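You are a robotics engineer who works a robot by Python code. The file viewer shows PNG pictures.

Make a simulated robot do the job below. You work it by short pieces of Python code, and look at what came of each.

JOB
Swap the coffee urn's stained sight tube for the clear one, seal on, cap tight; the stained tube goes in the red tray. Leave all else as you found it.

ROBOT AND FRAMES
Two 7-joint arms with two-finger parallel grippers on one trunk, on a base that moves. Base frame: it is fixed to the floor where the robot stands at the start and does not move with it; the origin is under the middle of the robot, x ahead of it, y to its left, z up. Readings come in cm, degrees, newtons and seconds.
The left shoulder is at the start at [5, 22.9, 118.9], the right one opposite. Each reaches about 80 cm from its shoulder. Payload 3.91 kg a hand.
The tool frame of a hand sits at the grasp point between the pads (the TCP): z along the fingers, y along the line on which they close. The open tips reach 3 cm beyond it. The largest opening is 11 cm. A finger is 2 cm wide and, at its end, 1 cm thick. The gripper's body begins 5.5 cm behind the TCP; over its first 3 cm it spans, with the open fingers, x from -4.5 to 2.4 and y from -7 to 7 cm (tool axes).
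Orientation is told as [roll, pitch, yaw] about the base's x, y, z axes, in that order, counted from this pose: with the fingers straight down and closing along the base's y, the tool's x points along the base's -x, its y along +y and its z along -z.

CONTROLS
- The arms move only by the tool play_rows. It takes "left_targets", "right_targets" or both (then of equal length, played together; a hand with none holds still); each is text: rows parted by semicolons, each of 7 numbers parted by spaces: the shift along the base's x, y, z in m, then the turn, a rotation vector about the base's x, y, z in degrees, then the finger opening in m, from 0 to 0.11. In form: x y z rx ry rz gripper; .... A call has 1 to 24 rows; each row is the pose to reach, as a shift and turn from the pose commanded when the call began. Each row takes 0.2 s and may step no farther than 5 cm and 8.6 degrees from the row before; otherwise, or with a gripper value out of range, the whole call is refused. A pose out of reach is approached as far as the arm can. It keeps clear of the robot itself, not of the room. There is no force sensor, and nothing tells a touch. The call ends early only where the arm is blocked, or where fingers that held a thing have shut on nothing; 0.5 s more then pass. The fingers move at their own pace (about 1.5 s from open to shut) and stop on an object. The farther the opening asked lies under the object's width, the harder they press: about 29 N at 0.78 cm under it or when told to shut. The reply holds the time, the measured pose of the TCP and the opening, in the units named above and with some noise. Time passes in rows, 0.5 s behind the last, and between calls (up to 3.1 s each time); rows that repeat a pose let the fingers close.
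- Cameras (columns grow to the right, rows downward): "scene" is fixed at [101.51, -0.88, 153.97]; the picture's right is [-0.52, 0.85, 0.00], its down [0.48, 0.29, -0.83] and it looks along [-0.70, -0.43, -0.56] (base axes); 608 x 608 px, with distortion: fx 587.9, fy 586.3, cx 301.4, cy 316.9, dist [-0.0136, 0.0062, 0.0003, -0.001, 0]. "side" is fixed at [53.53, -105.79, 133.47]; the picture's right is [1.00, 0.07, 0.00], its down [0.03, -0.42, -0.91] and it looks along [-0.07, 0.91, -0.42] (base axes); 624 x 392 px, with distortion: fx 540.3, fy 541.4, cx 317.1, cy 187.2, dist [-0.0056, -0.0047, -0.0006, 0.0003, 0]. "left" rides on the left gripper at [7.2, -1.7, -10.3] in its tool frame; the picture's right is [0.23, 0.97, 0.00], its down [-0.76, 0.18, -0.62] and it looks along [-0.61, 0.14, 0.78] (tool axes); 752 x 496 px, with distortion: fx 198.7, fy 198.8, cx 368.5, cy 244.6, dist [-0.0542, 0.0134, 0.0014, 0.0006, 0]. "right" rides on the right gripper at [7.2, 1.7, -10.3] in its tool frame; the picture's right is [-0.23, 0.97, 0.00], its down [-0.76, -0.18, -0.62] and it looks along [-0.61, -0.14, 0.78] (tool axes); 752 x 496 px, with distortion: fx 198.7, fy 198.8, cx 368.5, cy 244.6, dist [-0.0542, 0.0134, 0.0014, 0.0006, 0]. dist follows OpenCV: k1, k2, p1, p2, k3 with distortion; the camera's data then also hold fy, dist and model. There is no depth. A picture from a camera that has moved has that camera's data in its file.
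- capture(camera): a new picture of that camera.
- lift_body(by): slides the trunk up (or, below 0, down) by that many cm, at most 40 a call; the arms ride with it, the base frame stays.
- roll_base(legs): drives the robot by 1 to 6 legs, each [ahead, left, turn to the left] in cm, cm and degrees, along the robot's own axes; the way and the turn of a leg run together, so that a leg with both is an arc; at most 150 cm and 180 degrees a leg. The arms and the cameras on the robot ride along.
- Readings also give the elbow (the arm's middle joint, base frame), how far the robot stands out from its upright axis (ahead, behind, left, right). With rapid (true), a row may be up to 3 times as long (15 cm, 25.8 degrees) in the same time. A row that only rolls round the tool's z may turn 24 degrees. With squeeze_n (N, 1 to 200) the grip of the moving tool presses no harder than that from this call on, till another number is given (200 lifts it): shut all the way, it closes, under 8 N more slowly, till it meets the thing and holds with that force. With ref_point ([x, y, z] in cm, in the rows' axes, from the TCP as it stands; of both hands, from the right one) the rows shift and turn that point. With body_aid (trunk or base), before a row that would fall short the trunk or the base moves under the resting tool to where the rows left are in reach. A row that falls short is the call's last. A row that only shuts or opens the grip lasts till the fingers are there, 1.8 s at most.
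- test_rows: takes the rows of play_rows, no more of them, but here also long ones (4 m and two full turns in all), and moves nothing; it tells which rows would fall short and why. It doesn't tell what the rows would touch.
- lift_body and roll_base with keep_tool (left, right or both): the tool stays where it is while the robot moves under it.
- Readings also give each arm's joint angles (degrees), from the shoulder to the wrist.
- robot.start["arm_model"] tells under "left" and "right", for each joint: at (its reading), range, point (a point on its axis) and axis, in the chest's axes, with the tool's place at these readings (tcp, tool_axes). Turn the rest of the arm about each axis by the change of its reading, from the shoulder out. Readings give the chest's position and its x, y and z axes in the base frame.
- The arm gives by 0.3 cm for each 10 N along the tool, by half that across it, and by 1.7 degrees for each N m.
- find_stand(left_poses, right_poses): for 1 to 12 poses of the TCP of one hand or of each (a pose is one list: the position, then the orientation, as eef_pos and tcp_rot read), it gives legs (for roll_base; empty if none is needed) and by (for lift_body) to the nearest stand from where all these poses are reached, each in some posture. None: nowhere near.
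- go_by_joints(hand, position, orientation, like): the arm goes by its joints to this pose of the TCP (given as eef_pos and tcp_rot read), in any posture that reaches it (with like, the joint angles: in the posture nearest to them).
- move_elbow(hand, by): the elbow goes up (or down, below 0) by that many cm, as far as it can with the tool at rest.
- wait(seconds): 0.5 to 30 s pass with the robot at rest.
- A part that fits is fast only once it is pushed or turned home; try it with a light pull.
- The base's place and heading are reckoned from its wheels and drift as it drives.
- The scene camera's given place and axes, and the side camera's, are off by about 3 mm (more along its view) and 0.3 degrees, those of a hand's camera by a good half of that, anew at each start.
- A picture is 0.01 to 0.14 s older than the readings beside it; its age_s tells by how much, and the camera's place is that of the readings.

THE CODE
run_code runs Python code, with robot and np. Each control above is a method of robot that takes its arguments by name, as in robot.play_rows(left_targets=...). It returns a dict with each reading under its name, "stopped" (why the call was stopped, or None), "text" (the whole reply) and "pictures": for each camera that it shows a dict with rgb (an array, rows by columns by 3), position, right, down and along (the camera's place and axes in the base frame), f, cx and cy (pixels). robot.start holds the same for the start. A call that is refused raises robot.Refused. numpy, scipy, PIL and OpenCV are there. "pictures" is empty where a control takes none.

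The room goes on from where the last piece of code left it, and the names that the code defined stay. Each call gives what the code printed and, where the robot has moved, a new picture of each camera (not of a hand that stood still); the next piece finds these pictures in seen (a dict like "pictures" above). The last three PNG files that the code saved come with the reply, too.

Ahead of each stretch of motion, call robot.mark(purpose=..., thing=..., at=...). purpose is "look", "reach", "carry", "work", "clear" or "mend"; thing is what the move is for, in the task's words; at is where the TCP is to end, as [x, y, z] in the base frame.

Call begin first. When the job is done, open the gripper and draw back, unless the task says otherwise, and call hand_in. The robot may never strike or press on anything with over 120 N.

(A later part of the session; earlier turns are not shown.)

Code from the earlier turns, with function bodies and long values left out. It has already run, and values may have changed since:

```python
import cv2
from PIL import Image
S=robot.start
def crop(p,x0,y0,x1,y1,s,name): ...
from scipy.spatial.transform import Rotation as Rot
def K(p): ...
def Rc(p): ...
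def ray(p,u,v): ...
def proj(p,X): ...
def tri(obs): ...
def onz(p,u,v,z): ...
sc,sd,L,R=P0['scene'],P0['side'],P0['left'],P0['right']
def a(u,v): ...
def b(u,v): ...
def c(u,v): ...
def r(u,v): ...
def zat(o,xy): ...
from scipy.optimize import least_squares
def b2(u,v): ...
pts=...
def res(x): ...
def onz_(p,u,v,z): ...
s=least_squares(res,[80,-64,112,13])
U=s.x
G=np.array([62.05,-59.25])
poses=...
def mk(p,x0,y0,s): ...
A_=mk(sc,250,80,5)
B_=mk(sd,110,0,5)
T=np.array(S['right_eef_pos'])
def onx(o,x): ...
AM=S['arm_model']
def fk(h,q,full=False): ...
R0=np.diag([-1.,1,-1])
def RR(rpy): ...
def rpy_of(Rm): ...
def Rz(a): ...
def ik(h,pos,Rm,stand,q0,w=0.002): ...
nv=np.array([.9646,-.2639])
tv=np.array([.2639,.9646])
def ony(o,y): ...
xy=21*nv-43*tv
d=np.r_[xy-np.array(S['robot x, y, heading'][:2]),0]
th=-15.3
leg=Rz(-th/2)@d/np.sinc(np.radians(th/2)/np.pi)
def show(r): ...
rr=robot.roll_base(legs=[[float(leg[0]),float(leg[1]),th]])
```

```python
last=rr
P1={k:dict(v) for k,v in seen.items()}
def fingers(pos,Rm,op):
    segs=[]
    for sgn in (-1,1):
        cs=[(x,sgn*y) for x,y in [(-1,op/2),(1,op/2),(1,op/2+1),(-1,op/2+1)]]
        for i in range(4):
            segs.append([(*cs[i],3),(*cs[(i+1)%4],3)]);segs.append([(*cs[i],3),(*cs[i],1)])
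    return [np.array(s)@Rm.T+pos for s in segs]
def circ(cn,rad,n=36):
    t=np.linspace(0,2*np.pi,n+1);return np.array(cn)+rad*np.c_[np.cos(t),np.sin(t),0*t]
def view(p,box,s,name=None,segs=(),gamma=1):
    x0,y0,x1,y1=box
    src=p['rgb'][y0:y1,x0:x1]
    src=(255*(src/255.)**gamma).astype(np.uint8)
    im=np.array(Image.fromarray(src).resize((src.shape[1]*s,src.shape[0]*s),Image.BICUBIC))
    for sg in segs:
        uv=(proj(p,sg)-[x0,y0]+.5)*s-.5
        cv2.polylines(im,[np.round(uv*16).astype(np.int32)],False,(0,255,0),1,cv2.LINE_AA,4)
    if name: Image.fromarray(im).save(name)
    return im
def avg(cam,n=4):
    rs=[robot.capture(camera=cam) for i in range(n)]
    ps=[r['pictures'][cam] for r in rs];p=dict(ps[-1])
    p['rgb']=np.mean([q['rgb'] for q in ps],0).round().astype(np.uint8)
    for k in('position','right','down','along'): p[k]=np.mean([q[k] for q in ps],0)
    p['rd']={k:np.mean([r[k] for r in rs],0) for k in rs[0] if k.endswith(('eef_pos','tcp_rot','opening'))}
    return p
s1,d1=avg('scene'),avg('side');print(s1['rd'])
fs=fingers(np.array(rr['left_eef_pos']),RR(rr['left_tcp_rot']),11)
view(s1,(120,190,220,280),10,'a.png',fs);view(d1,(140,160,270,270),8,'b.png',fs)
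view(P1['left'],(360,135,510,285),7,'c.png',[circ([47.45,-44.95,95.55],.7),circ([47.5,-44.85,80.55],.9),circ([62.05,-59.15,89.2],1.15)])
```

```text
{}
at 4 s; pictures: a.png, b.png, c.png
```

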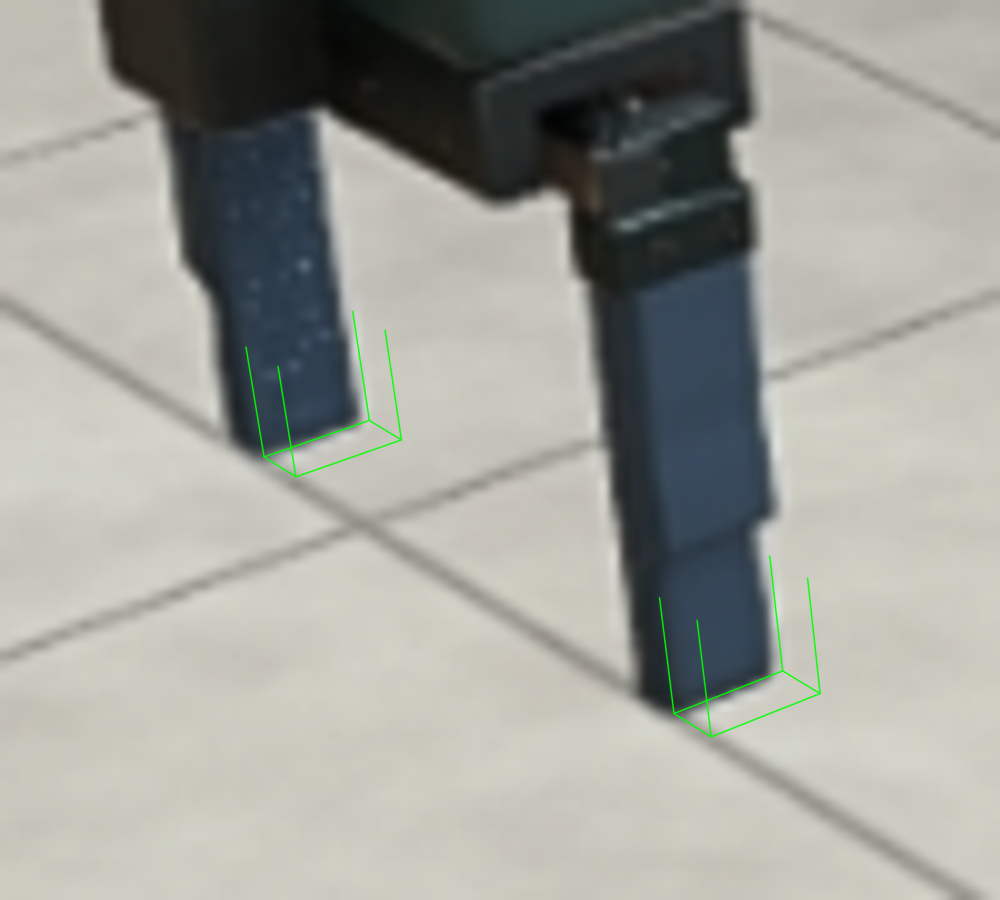

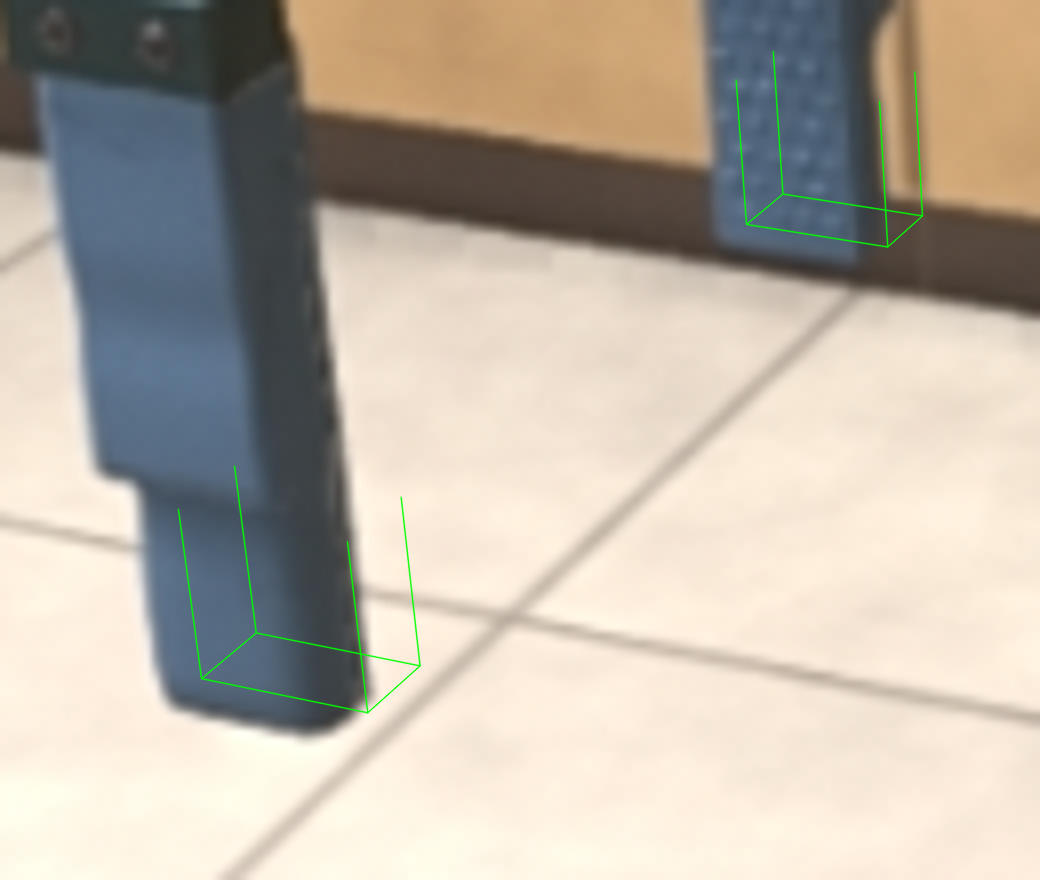

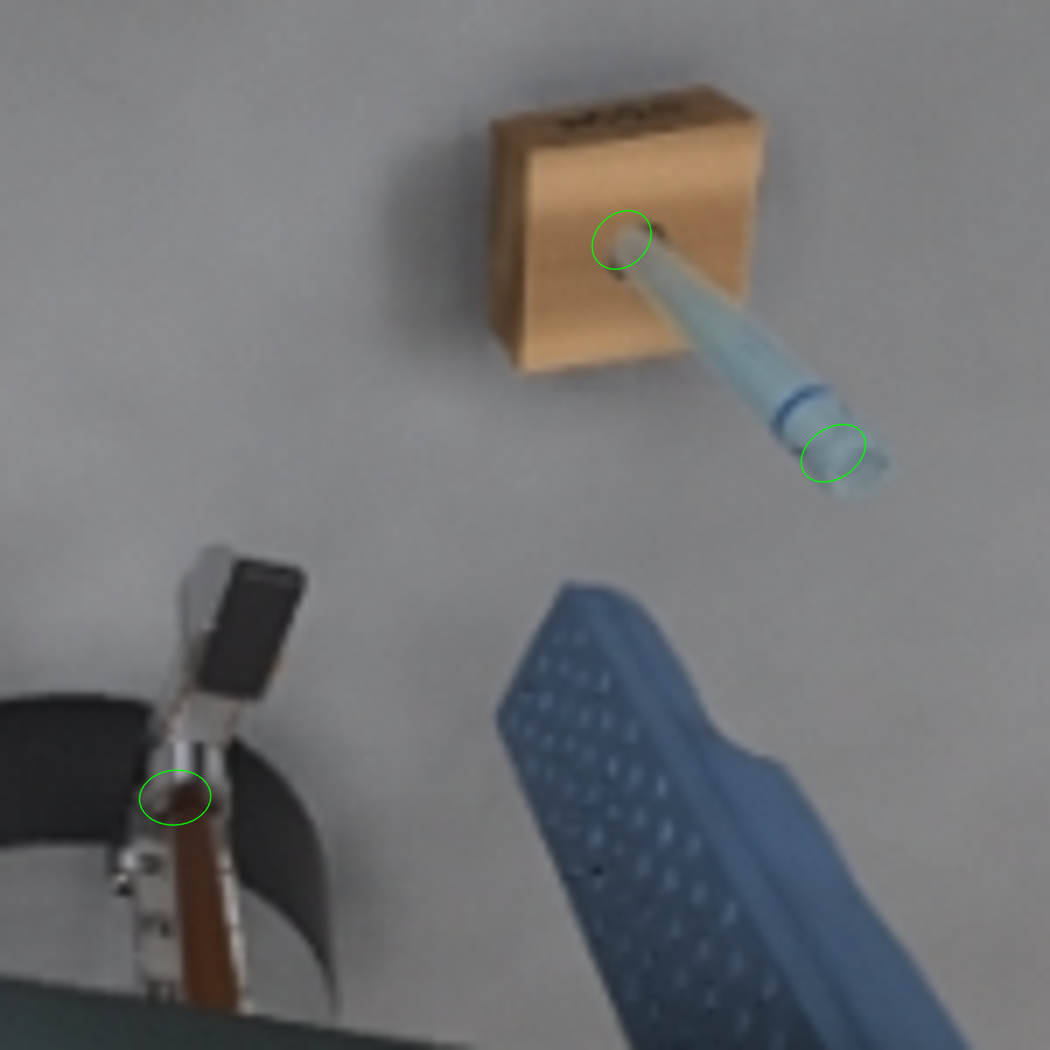

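```python
A_=mk(sc,120,190,10);B_=mk(sd,140,160,8)
o1=tri([A_(296,477),B_(420,666)])[0]-tri([A_(258,460),B_(374,696)])[0]
o2=tri([A_(674,713),B_(887,247)])[0]-tri([A_(637,697),B_(857,266)])[0]
print(o1,o2)
OFF=(o1+o2)/2
CMD={h:dict(p=np.array(rr[h+'_eef_pos'],float),R=RR([0,0,-15.6]),g=11.) for h in('left','right')}
def plan(h,wps,v=3.5,w=7.5,ease=True,rnd=0):
    """wps: list of (pos,R,grip); returns list of poses, evenly paced, eased at both ends"""
    c=CMD[h];pts=[(c['p'],c['R'],c['g'])]
    for p,Rm,g in wps:
        pts.append((pts[-1][0] if p is None else np.array(p,float),pts[-1][1] if Rm is None else Rm,pts[-1][2] if g is None else g))
    Ls=[max(np.linalg.norm(b[0]-a[0])/v,np.degrees(Rot.from_matrix(b[1]@a[1].T).magnitude())/w,1e-3) for a,b in zip(pts,pts[1:])]
    cum=np.r_[0,np.cumsum(Ls)];tot=cum[-1]
    n=int(np.ceil(tot+(1 if ease and tot>1 else 0)-1e-9));wt=np.ones(n)
    if ease and n>2: wt[0]=wt[-1]=.5
    ss=np.cumsum(wt)/wt.sum()*tot;out=[]
    for s in ss:
        i=min(np.searchsorted(cum,s-1e-9)-1,len(Ls)-1);i=max(i,0);u=(s-cum[i])/Ls[i];a,b=pts[i],pts[i+1]
        rv=Rot.from_matrix(b[1]@a[1].T).as_rotvec()
        out.append((a[0]+u*(b[0]-a[0]),Rot.from_rotvec(rv*u).as_matrix()@a[1],a[2]+u*(b[2]-a[2])))
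    return out
def rows(h,ps):
    c=CMD[h];o=[]
    for p,Rm,g in ps:
        rv=Rot.from_matrix(Rm@c['R'].T).as_rotvec(degrees=True)
        o.append(' '.join('%.5f'%x for x in (*((p-c['p'])/100),*rv,min(max(g,0),11)/100)))
    return '; '.join(o)
def brief(r,hs):
    print('t',r['time'],'stopped',r['stopped'],'chest',r['chest position'])
    for h in hs: print(' ',h,r[h+'_eef_pos'],r[h+'_tcp_rot'],r[h+'_opening'],'| cmd',CMD[h]['p'].round(2),rpy_of(CMD[h]['R']).round(1),'| q',r[h+'_joint angles'],'el',r[h+'_elbow'])
def play(left=None,right=None,**kw):
    global last
    D={h:list(ps) for h,ps in(('left',left),('right',right)) if ps}
    n=max(len(x) for x in D.values())
    for h in D: D[h]+=[D[h][-1]]*(n-len(D[h]))
    for i in range(0,n,24):
        r=robot.play_rows(**{h+'_targets':rows(h,D[h][i:i+24]) for h in D},**kw);last=r
        for h in D:
            e=D[h][i:i+24][-1];CMD[h]=dict(p=e[0].copy(),R=e[1].copy(),g=e[2])
        brief(r,D)
        if r['stopped']:
            print(r['text']);raise RuntimeError('stopped')
    return r
def test(h,ps): print(robot.test_rows(**{h+'_targets':rows(h,ps)})['text'])
def mark(purpose,thing,at): robot.mark(purpose=purpose,thing=thing,at=[float(x) for x in at])
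Gr=np.array([62.13,-59.3])+OFF[:2];print(Gr)
ps=plan('left',[([*Gr,112.0],RR([0,0,-15.6]),5.6)])
test('left',ps)
mark('reach','cap',[*Gr,108.4])
r_=play(left=ps)
```

```text
[ 0.14  0.9  -0.09] [ 0.17  0.82 -0.05]
[ 62.285 -58.44 ]
every row is in reach
t 6.4 stopped None chest [9.18, -46.07, 118.91]
  left [62.31, -58.31, 111.91] [-0.1, 0.0, -15.7] 5.59 | cmd [ 62.28 -58.44 112.  ] [  0.    0.  -15.6] | q [106.3, 7.8, -94.7, 60.6, -74.7, 95.7, -127.1] el [49.7, -30.96, 127.58]
at 6 s; pictures: scene, left, side
```

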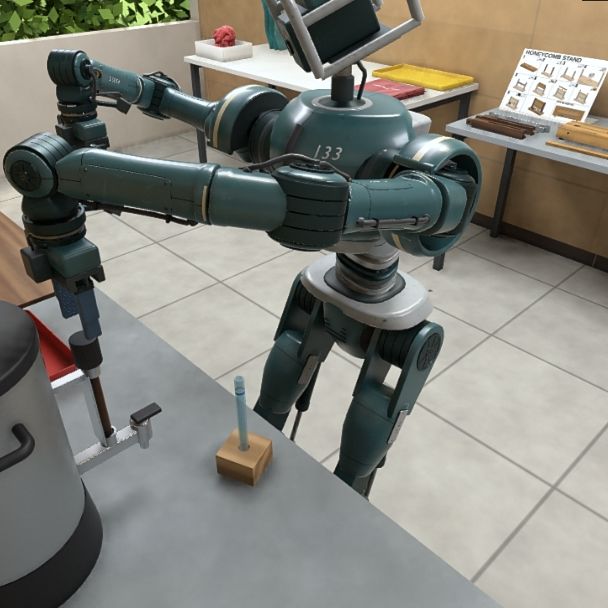

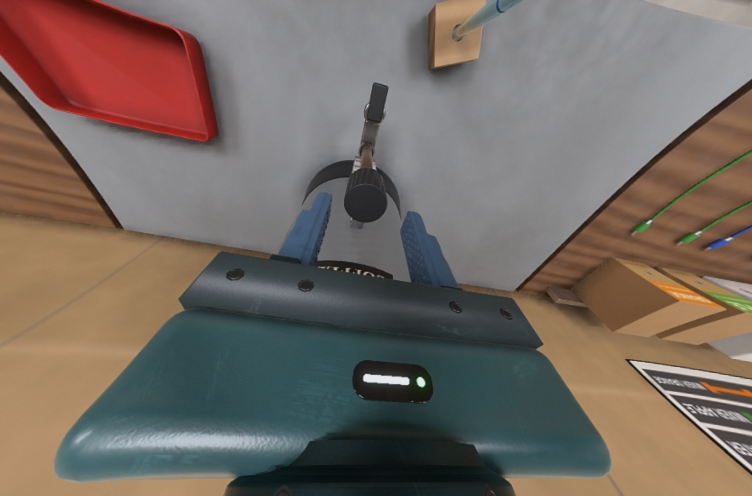

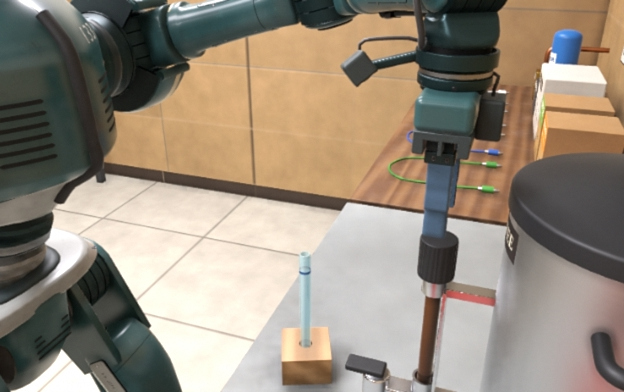

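```python
s1,d1,l1=avg('scene'),avg('side'),avg('left',6)
def tcp_from_cam(p,h):
    sg=1 if h=='left' else -1
    Ct=np.array([[.227*sg,.974,0],[-.761,.177*sg,-.624],[-.607,.142*sg,.782]])
    u,_,vt=np.linalg.svd(Rc(p).T@Ct);Rm=u@vt
    return p['position']-Rm@np.array([7.2,-1.7*sg,-10.3]),Rm
tp,tR=tcp_from_cam(l1,'left');print(tp,rpy_of(tR))
fs=fingers(CMD['left']['p']-OFF,CMD['left']['R'],5.6)+[circ([62.13,-59.35,107],1.85)]
view(s1,(45,280,125,380),10,'a.png',fs);view(d1,(400,190,480,300),10,'b.png',fs)
view(l1,(300,140,440,260),8,'c.png',fingers(tp,tR,5.6)+[circ([*Gr,106.9],1.85)],gamma=.7)
```

```text
[ 62.20940105 -58.13279588 111.9923848 ] [ -0.1751276    0.01963805 -15.71311379]
at 6 s; pictures: a.png, b.png, c.png
```

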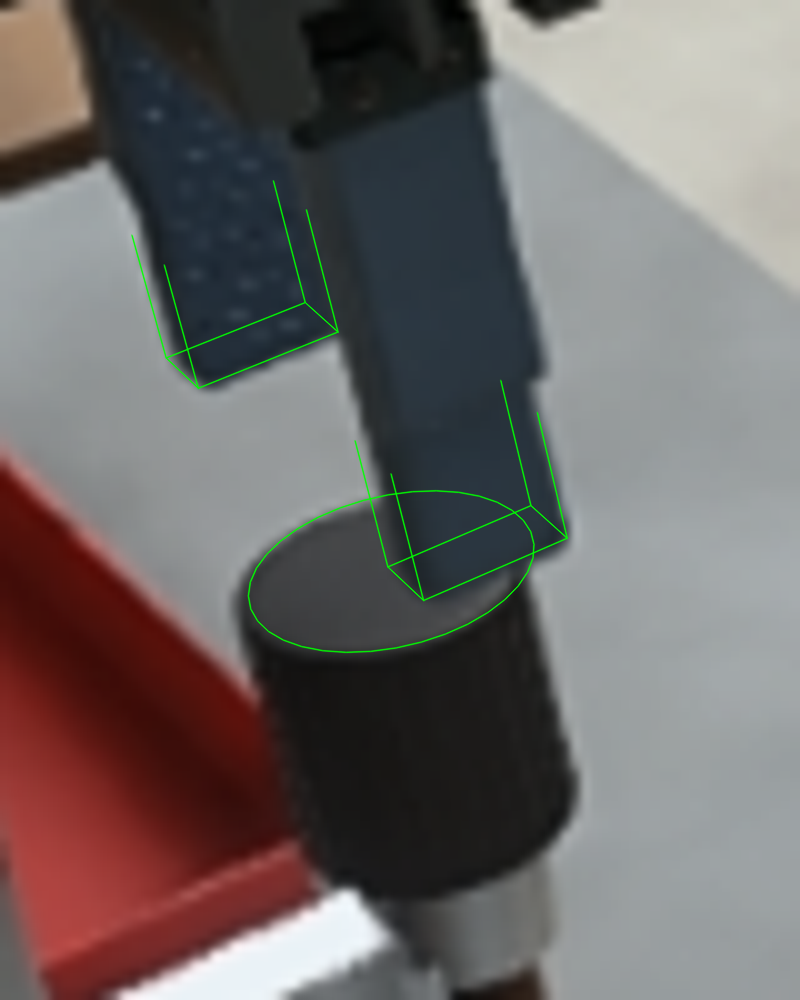

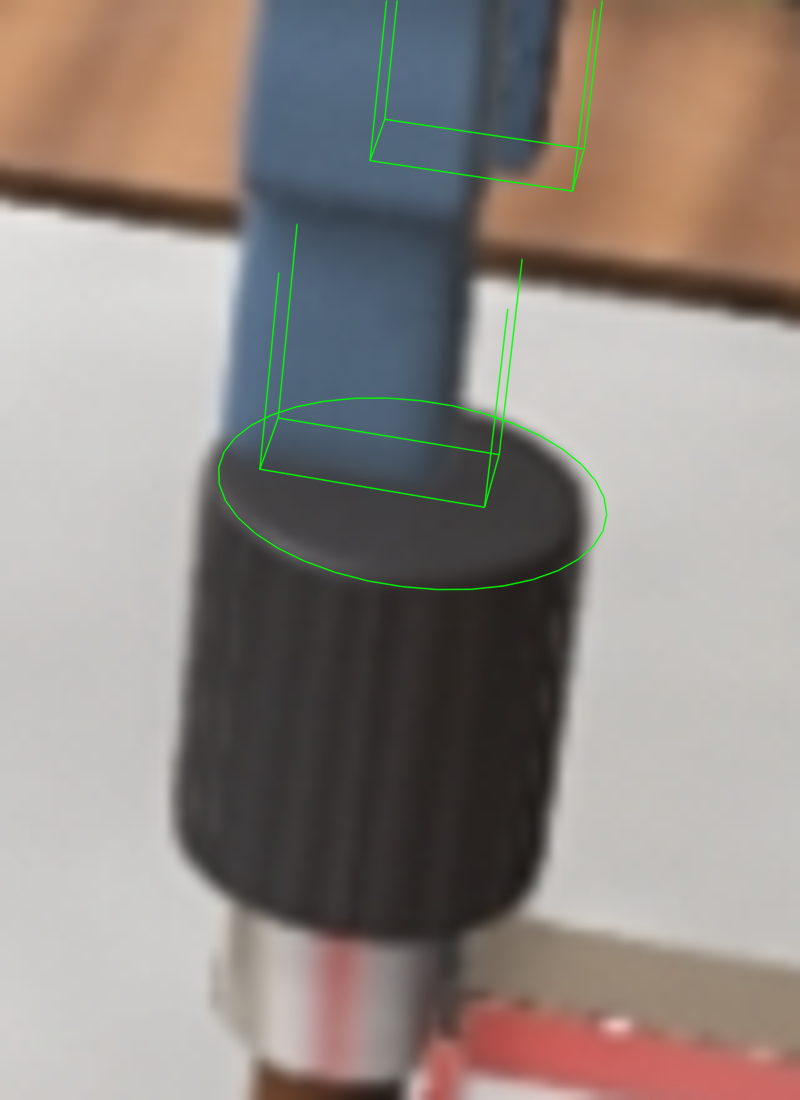

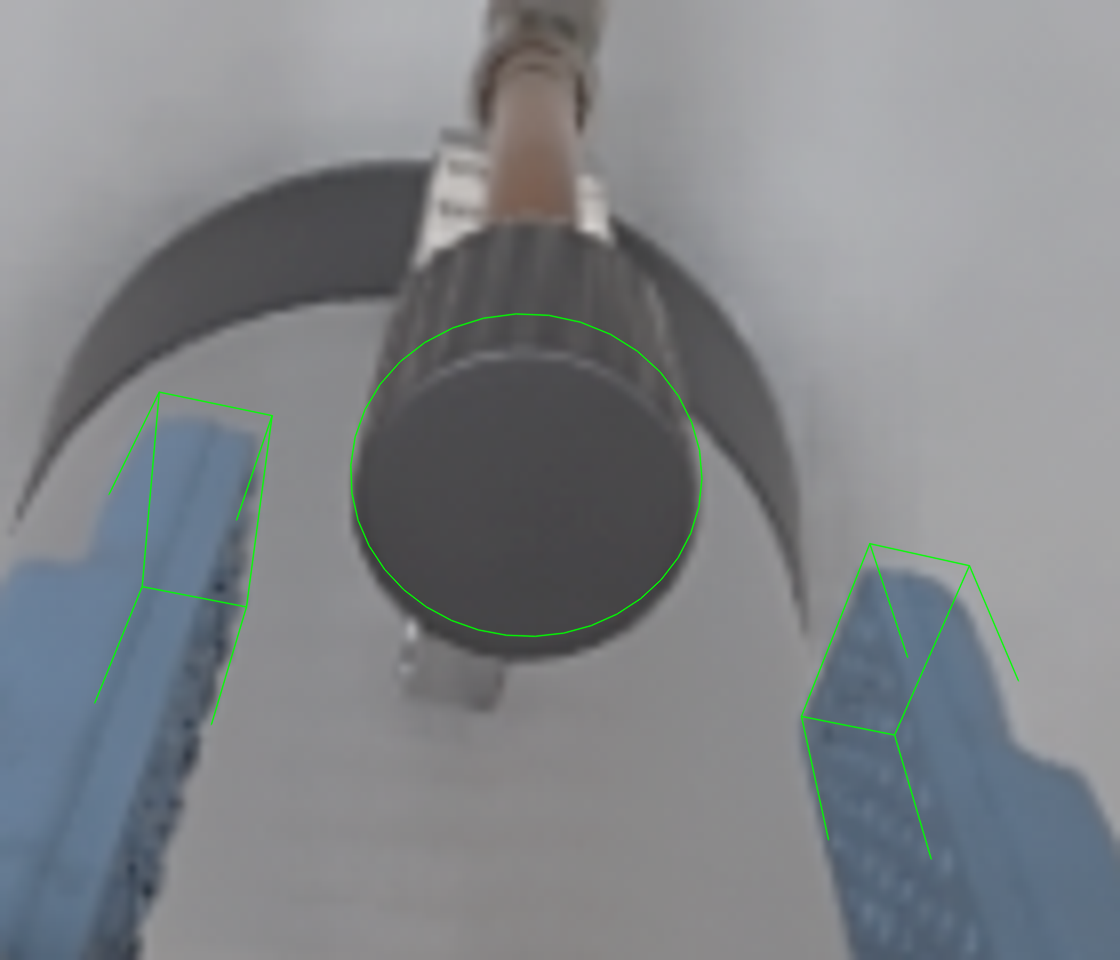

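```python
GL=Gr+[.22,-.22]
ps=plan('left',[([*GL,108.3],None,5.0)],v=1.5)
ps+=[(ps[-1][0],ps[-1][1],0)]
r_=play(left=ps)
s1,d1,l1=avg('scene'),avg('side'),avg('left',6)
tp,tR=tcp_from_cam(l1,'left');print(tp,rpy_of(tR))
view(s1,(0,250,130,380),8,'a.png');view(d1,(390,130,560,300),6,'b.png')
view(l1,(300,140,440,260),8,'c.png',fingers(tp,tR,3.6)+[circ(tp+[0,0,-1.4],1.85)],gamma=.7)
```

```text
t 8.3 stopped None chest [9.18, -46.07, 118.92]
  left [62.44, -58.53, 108.33] [0.0, -0.1, -15.7] 3.57 | cmd [ 62.5  -58.66 108.3 ] [  0.    0.  -15.6] | q [103.9, 8.0, -97.8, 62.1, -75.3, 91.3, -126.7] el [49.93, -31.34, 126.1]
[ 62.43429167 -58.44289161 108.32591066] [  0.0597571   -0.11230178 -15.59201511]
at 8 s; pictures: scene, left, side, a.png, b.png, c.png
```

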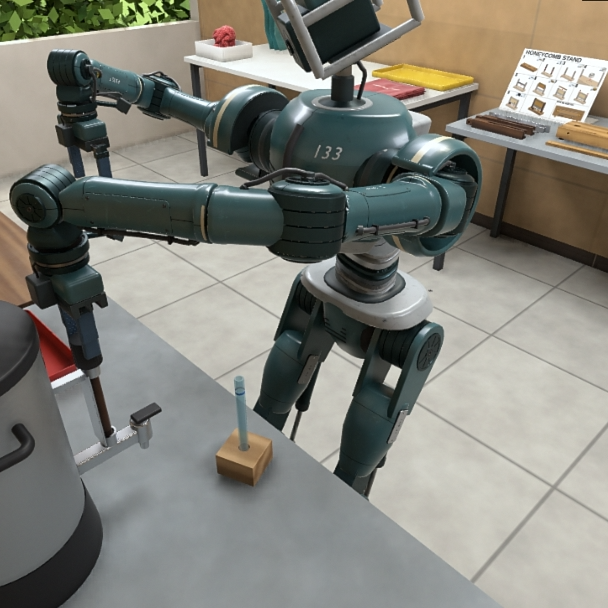

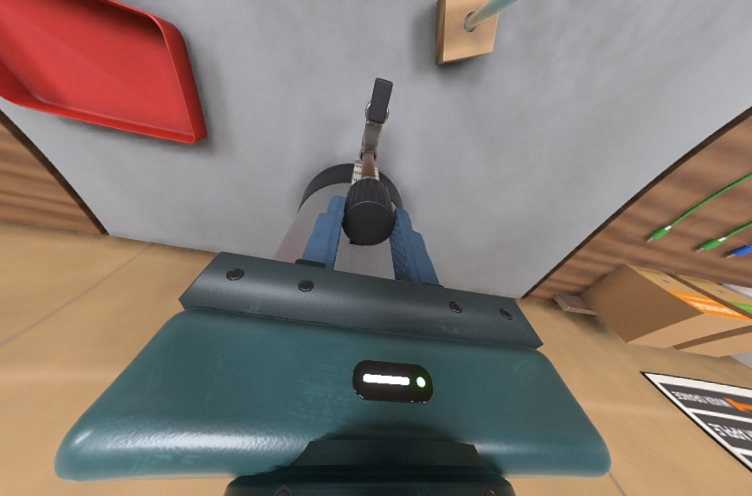

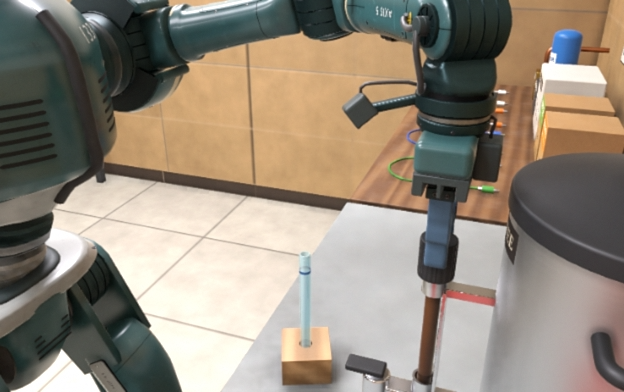

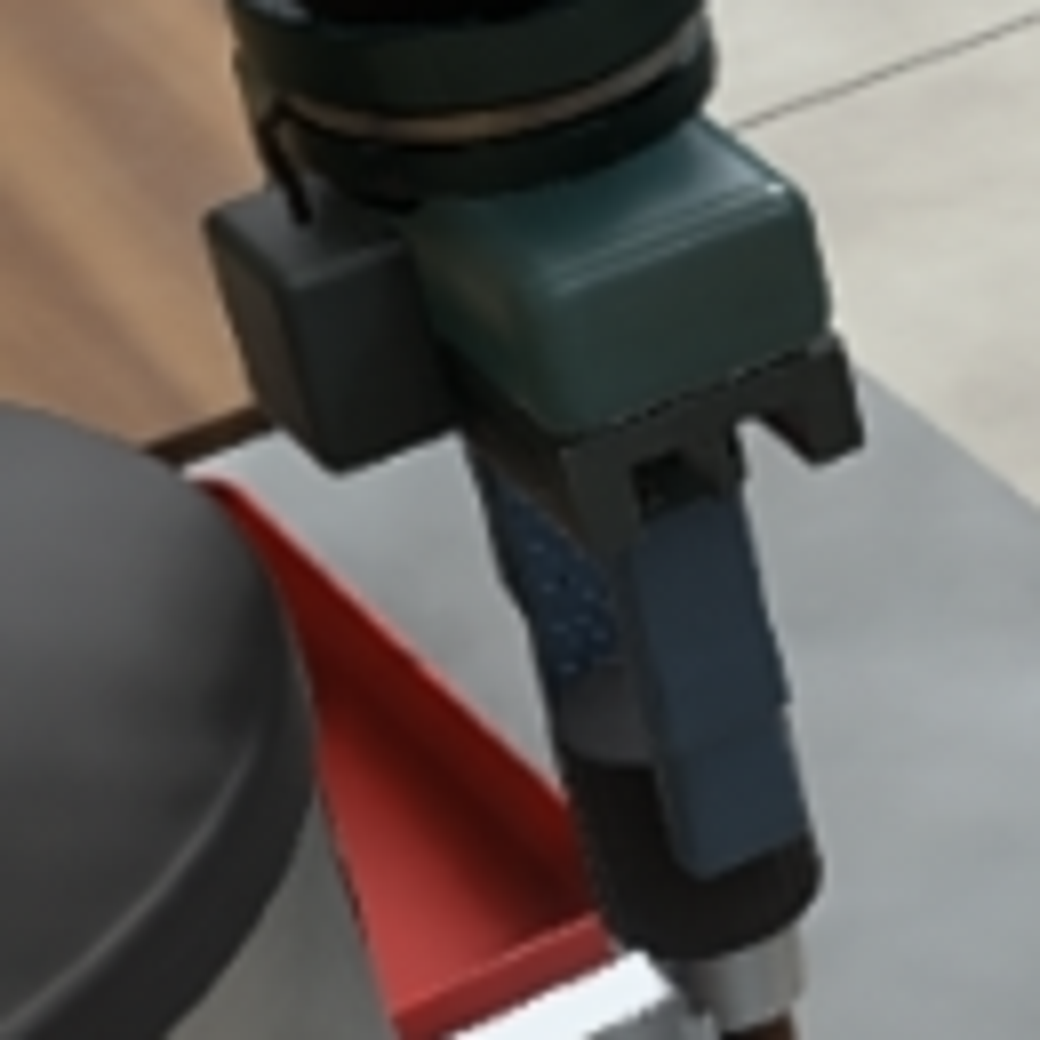

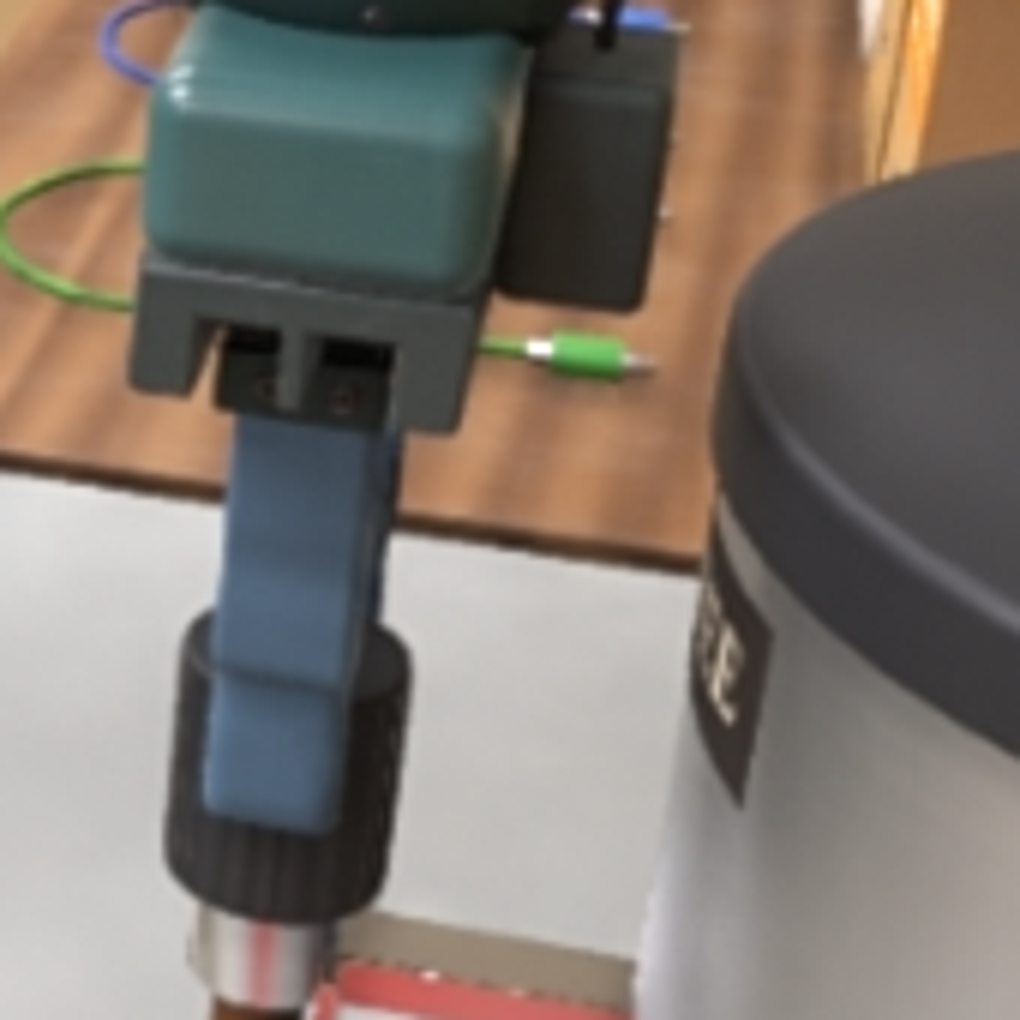

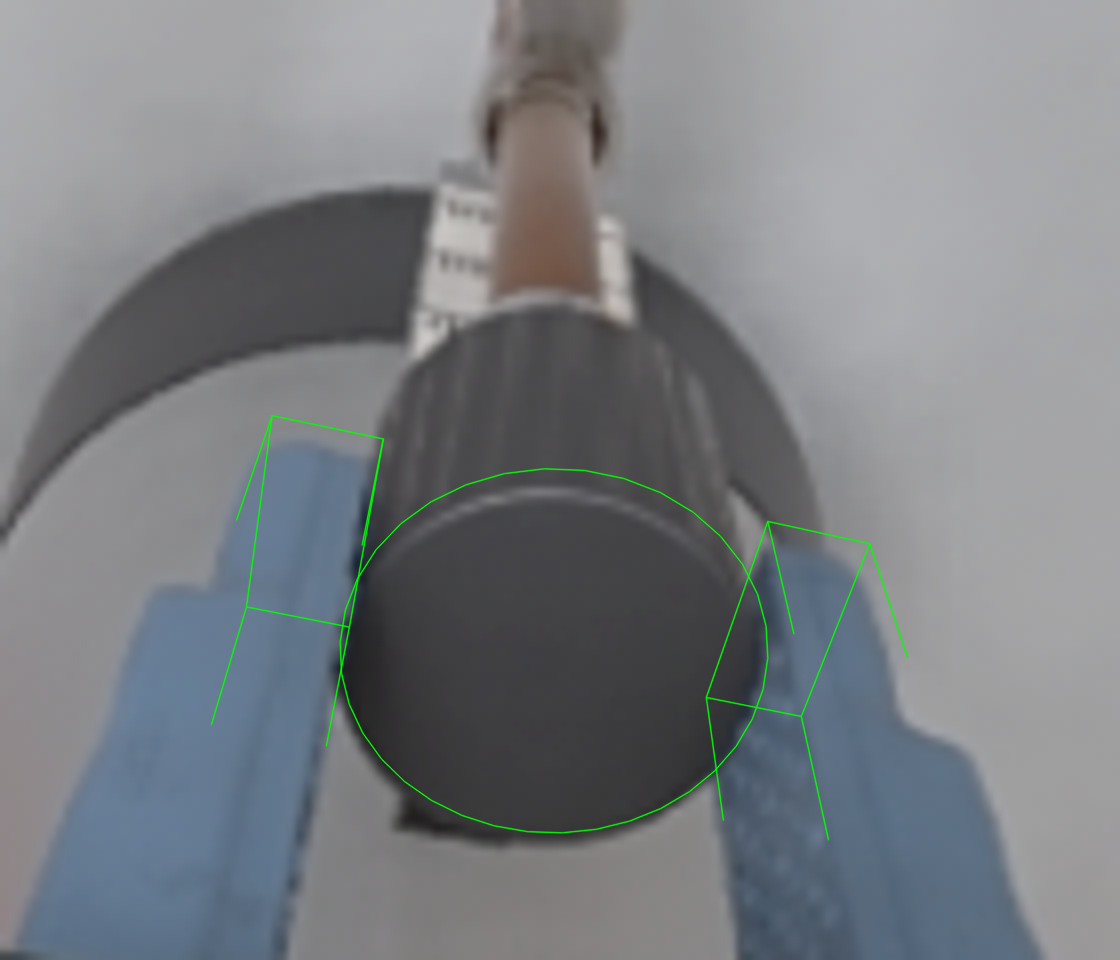

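```python
Lgrip=l1;Dgrip=d1;Sgrip=s1
Gf=np.array([62.13,-59.35])
print(zat(mk(sd,390,130,6)(455,432),Gf+2.3*nv-5.5*tv),zat(mk(sc,0,250,8)(597,555),Gf+2.3*nv+5.5*tv))
def twist(h,angs,dz=0.):
    c=CMD[h];tot=angs[-1]
    return [(c['p']+[0,0,dz*a_/tot],Rz(a_)@c['R'],c['g']) for a_ in angs]
angs=np.cumsum([4,6]+[8]*21+[6])
ps=twist('left',angs,.2);test('left',ps)
mark('work','cap',ps[-1][0])
r_=play(left=ps)
s1,d1,l1=avg('scene'),avg('side'),avg('left',6)
tp,tR=tcp_from_cam(l1,'left');print(tp,rpy_of(tR))
Image.fromarray(np.hstack([view(p,(405,220,475,310),9,gamma=.7) for p in(Dgrip,d1)])).save('a.png')
Image.fromarray(np.hstack([view(p,(325,160,415,260),7,gamma=.7) for p in(Lgrip,l1)])).save('b.png')
```

```text
[ 62.72 -65.22 113.9 ] [ 65.91 -54.72 113.77]
left hand would fall short: row 24 (row 24: joint 7 at its end (1 is at the shoulder); short by 0.0 cm and 129.0 degrees; another posture of the arm reaches the last pose; with body_aid the robot looks for a place from which the rows are in reach)
t 13.5 stopped None chest [9.26, -46.03, 118.83]
  left [62.4, -58.49, 108.29] [-0.1, -0.2, 168.5] 3.57 | cmd [ 62.5  -58.66 108.5 ] [  0.    0.  168.4] | q [111.7, 5.6, -112.4, 61.6, -61.3, 84.2, 54.2] el [48.58, -32.01, 129.57]
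[ 62.45656713 -58.60022047 108.39991415] [ -0.27991365  -0.22296357 168.55490213]
at 14 s; pictures: scene, left, side, a.png, b.png
```

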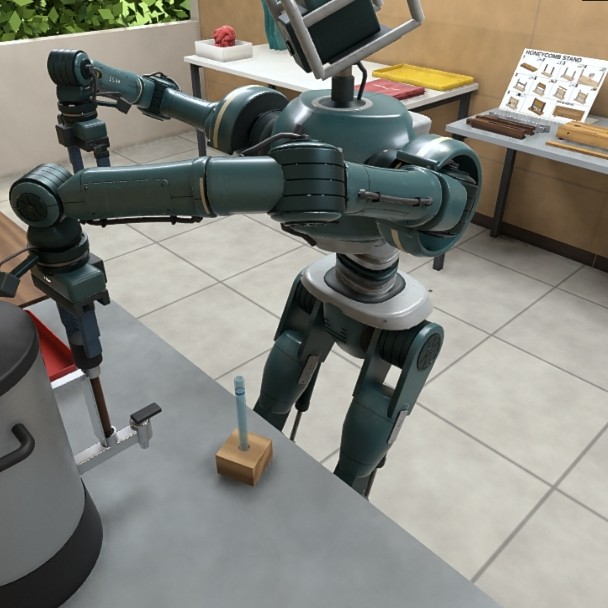

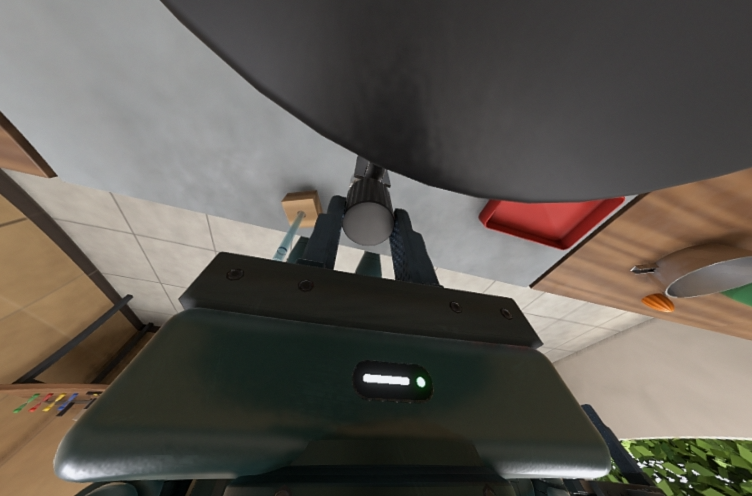

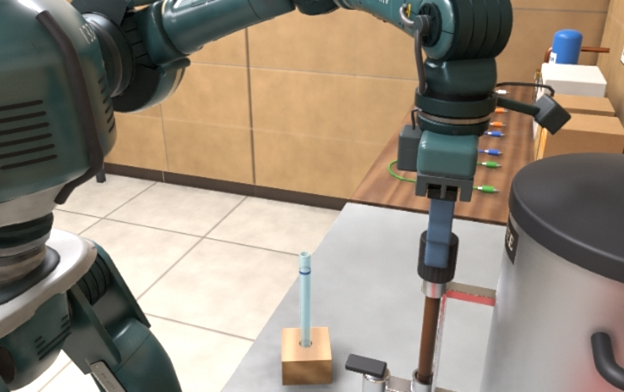

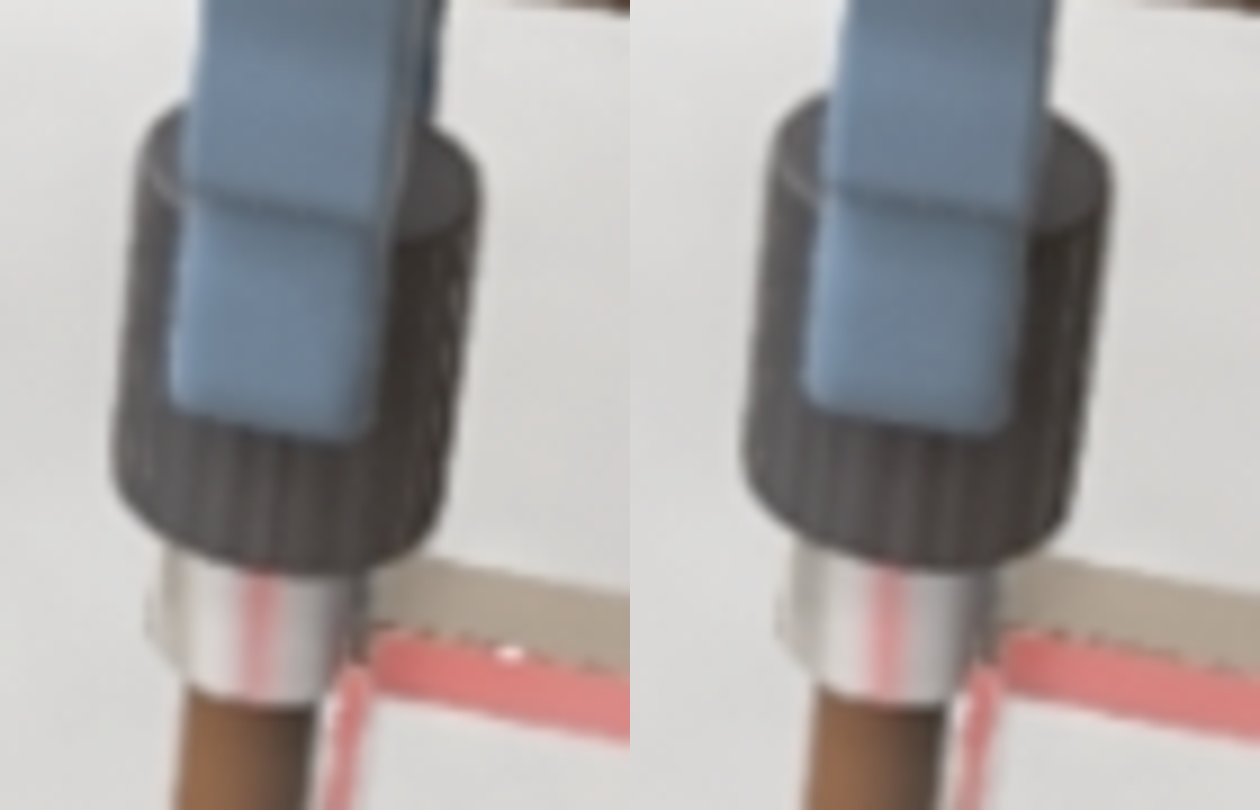

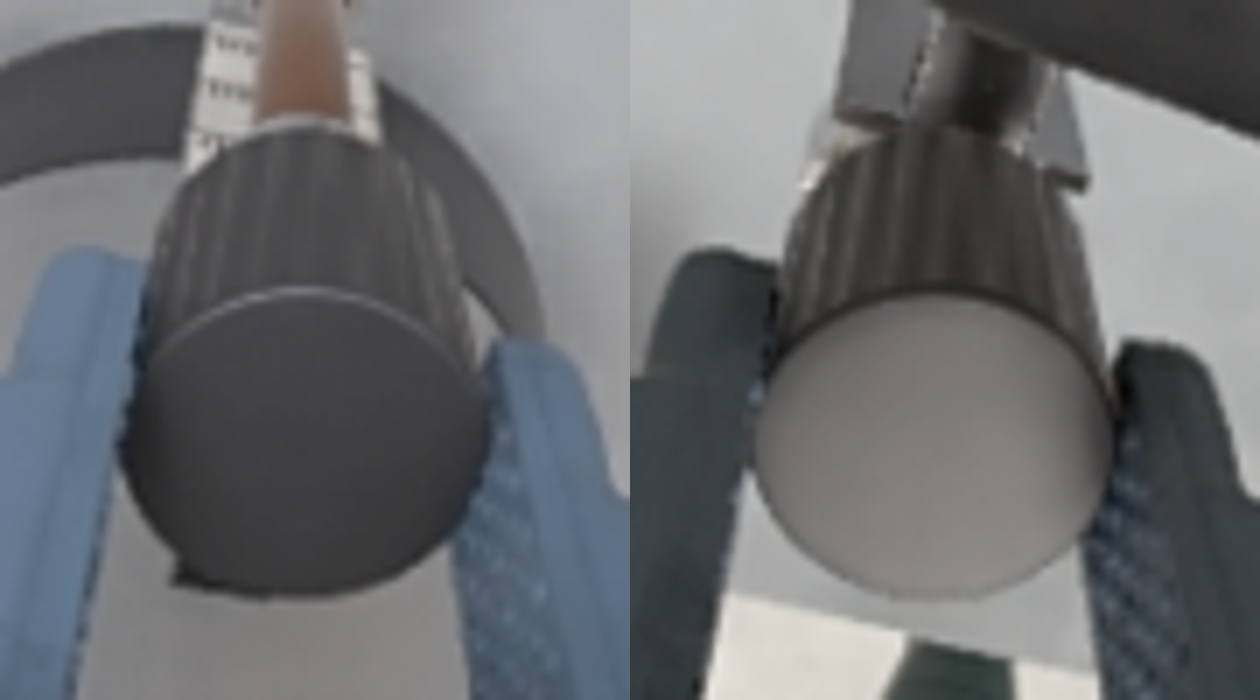

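```python
def rows(h,ps):
    c=CMD[h];o=[];prev=np.zeros(3)
    for p,Rm,g in ps:
        rv=Rot.from_matrix(Rm@c['R'].T).as_rotvec(degrees=True);n=np.linalg.norm(rv)
        if n>1e-6:
            alt=rv/n*(n-360)
            if np.linalg.norm(alt-prev)<np.linalg.norm(rv-prev): rv=alt
        prev=rv
        o.append(' '.join('%.5f'%x for x in (*((p-c['p'])/100),*rv,min(max(g,0),11)/100)))
    return '; '.join(o)
D184=d1
ps=twist('left',np.cumsum([8]+[14]*7+[6]),.3);test('left',ps)
r_=play(left=ps)
s1,d1,l1=avg('scene'),avg('side'),avg('left',8)
tp,tR=tcp_from_cam(l1,'left');print(tp,rpy_of(tR))
Image.fromarray(np.hstack([view(p,(410,220,470,310),8,gamma=.7) for p in(Dgrip,D184,d1)])).save('a.png')
Image.fromarray(np.hstack([view(p,(325,160,415,260),7,gamma=.7) for p in(Lgrip,l1)])).save('b.png')
```

```text
every row is in reach
t 15.7 stopped None chest [9.3, -46.04, 118.86]
  left [62.4, -58.61, 108.4] [-0.3, 0.0, -79.5] 3.57 | cmd [ 62.5  -58.66 108.8 ] [  0.    0.  -79.6] | q [118.7, 1.8, -126.5, 61.6, -46.9, 77.3, 161.3] el [46.86, -33.62, 132.63]
[ 62.47022678 -58.53701967 108.50895974] [-2.90609105e-01 -5.92394494e-02 -7.94489780e+01]
at 16 s; pictures: scene, left, side, a.png, b.png
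```

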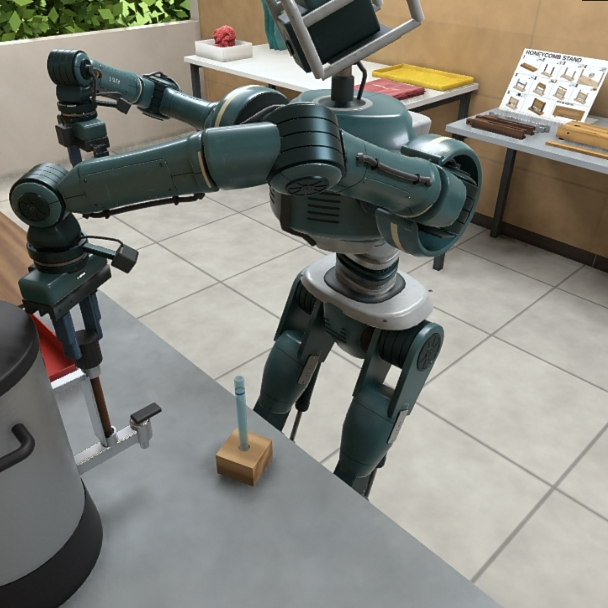

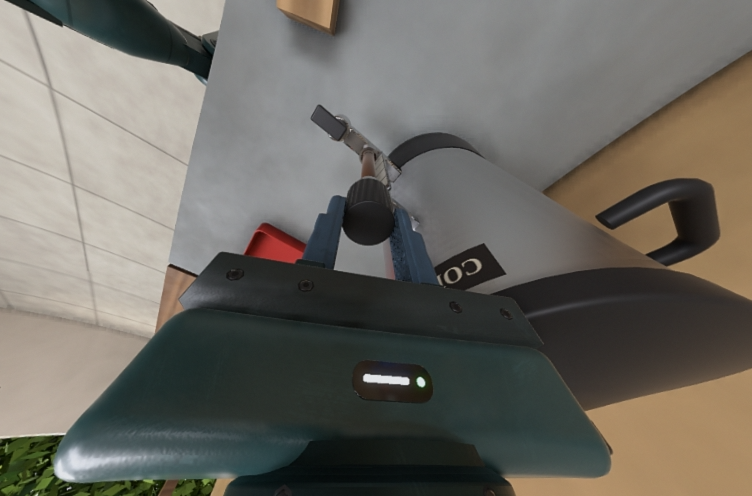

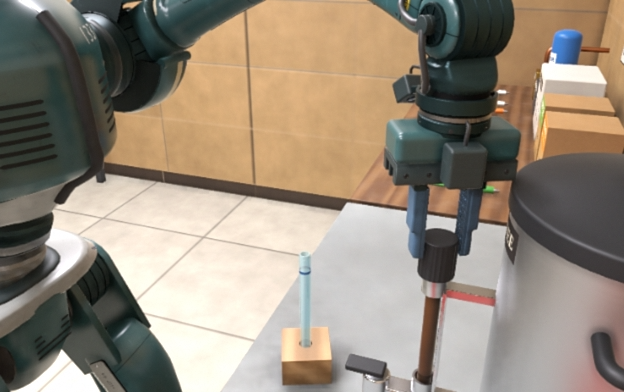

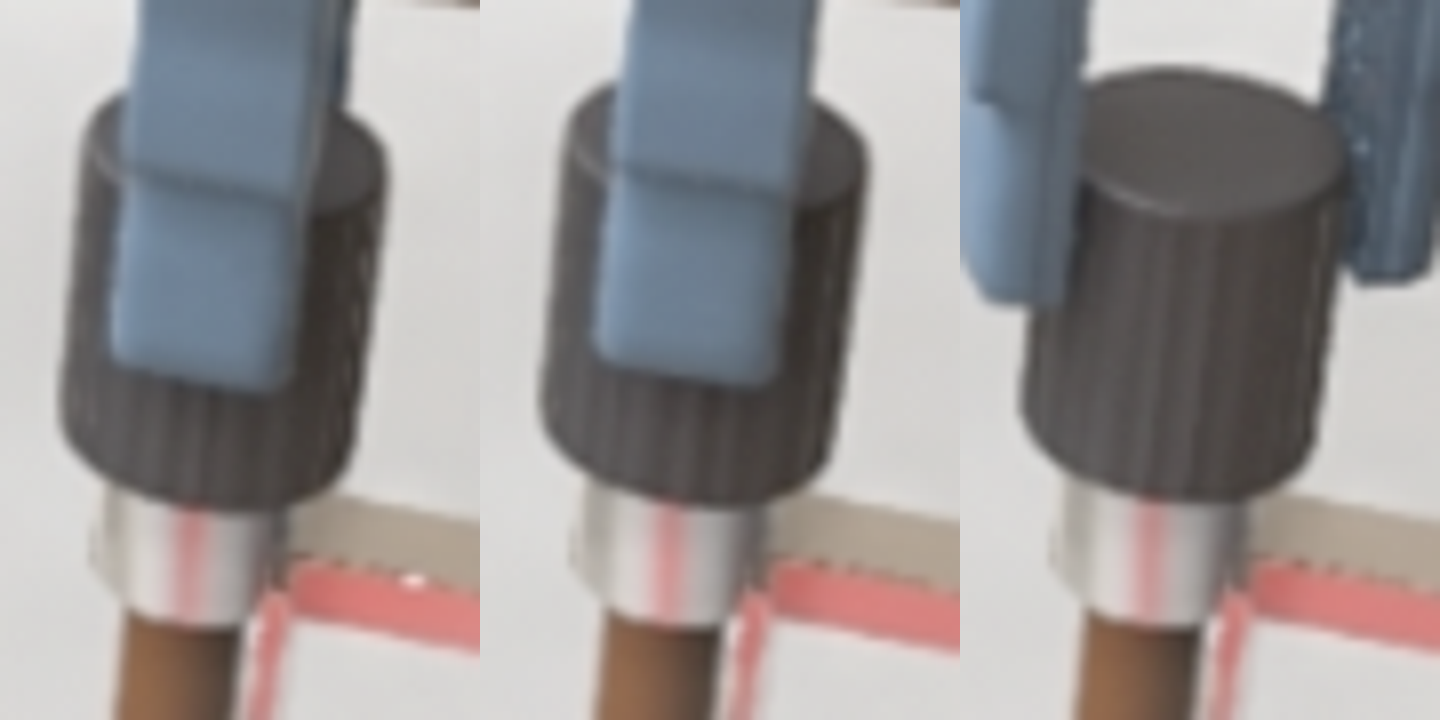

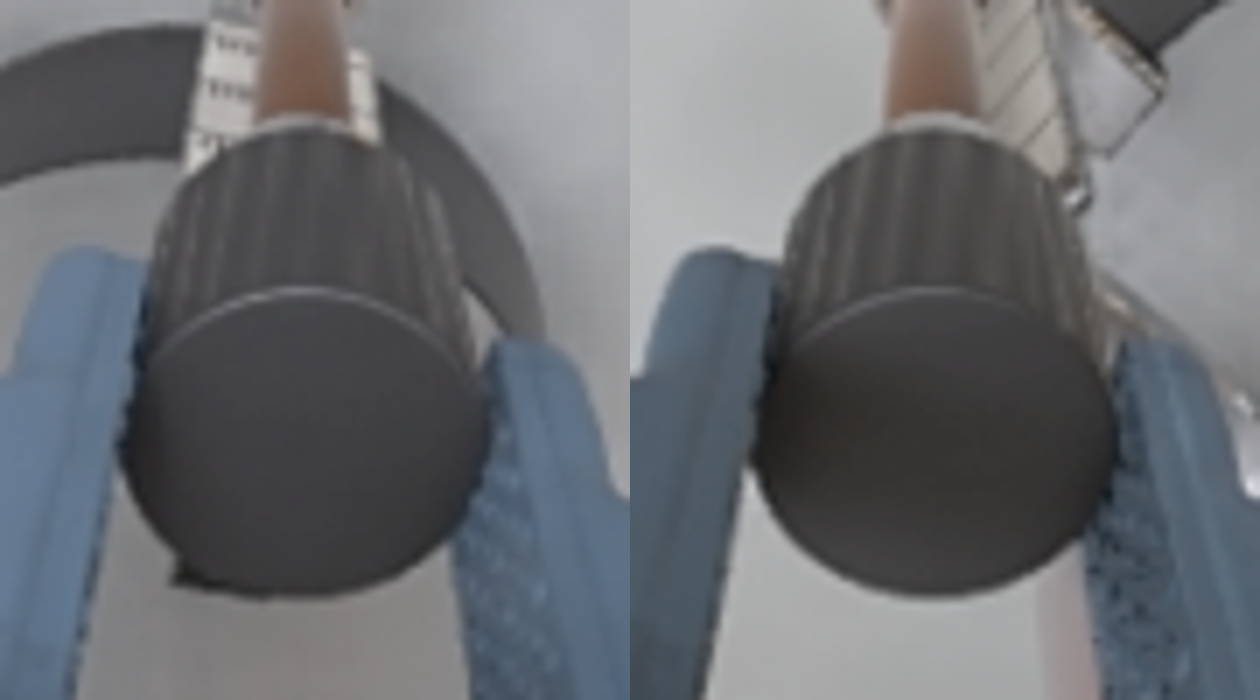

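```python
D296=d1
c=CMD['left'];p=np.array([*GL,108.45])
ps=[(p,c['R'],0),(p,c['R'],5.0)]
angs=-np.cumsum([10]+[23]*12+[10])
ps+=[(p,Rz(a_)@c['R'],5.0) for a_ in angs]
ps+=[(p,ps[-1][1],0)]
mark('work','cap',p)
r_=play(left=ps)
ps=twist('left',np.cumsum([7]+[14]*6+[7]),.3)
r_=play(left=ps)
s1,d1,l1=avg('scene'),avg('side'),avg('left',8)
tp,tR=tcp_from_cam(l1,'left');print(tp,rpy_of(tR))
Image.fromarray(np.hstack([view(p,(410,220,470,310),8,gamma=.7) for p in(Dgrip,D296,d1)])).save('a.png')
Image.fromarray(np.hstack([view(p,(325,160,415,260),7,gamma=.7) for p in(Lgrip,l1)])).save('b.png')
```

```text
t 19.9 stopped None chest [9.21, -46.16, 119.04]
  left [62.47, -58.55, 108.41] [0.0, -0.1, -15.9] 3.56 | cmd [ 62.5  -58.66 108.45] [  0.    0.  -15.6] | q [103.1, 8.0, -96.3, 61.9, -76.5, 92.2, -126.7] el [49.87, -31.2, 125.66]
t 21.9 stopped None chest [9.12, -46.01, 118.81]
  left [62.37, -58.34, 108.51] [0.0, -0.2, 82.6] 3.53 | cmd [ 62.5  -58.66 108.75] [ 0.   0.  82.4] | q [106.9, 7.3, -103.0, 61.8, -70.3, 89.0, -29.4] el [49.56, -31.38, 127.41]
[ 62.56022136 -58.42965968 108.56903144] [-5.63064088e-02 -2.43540050e-01  8.26536976e+01]
at 22 s; pictures: scene, left, side, a.png, b.png
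```

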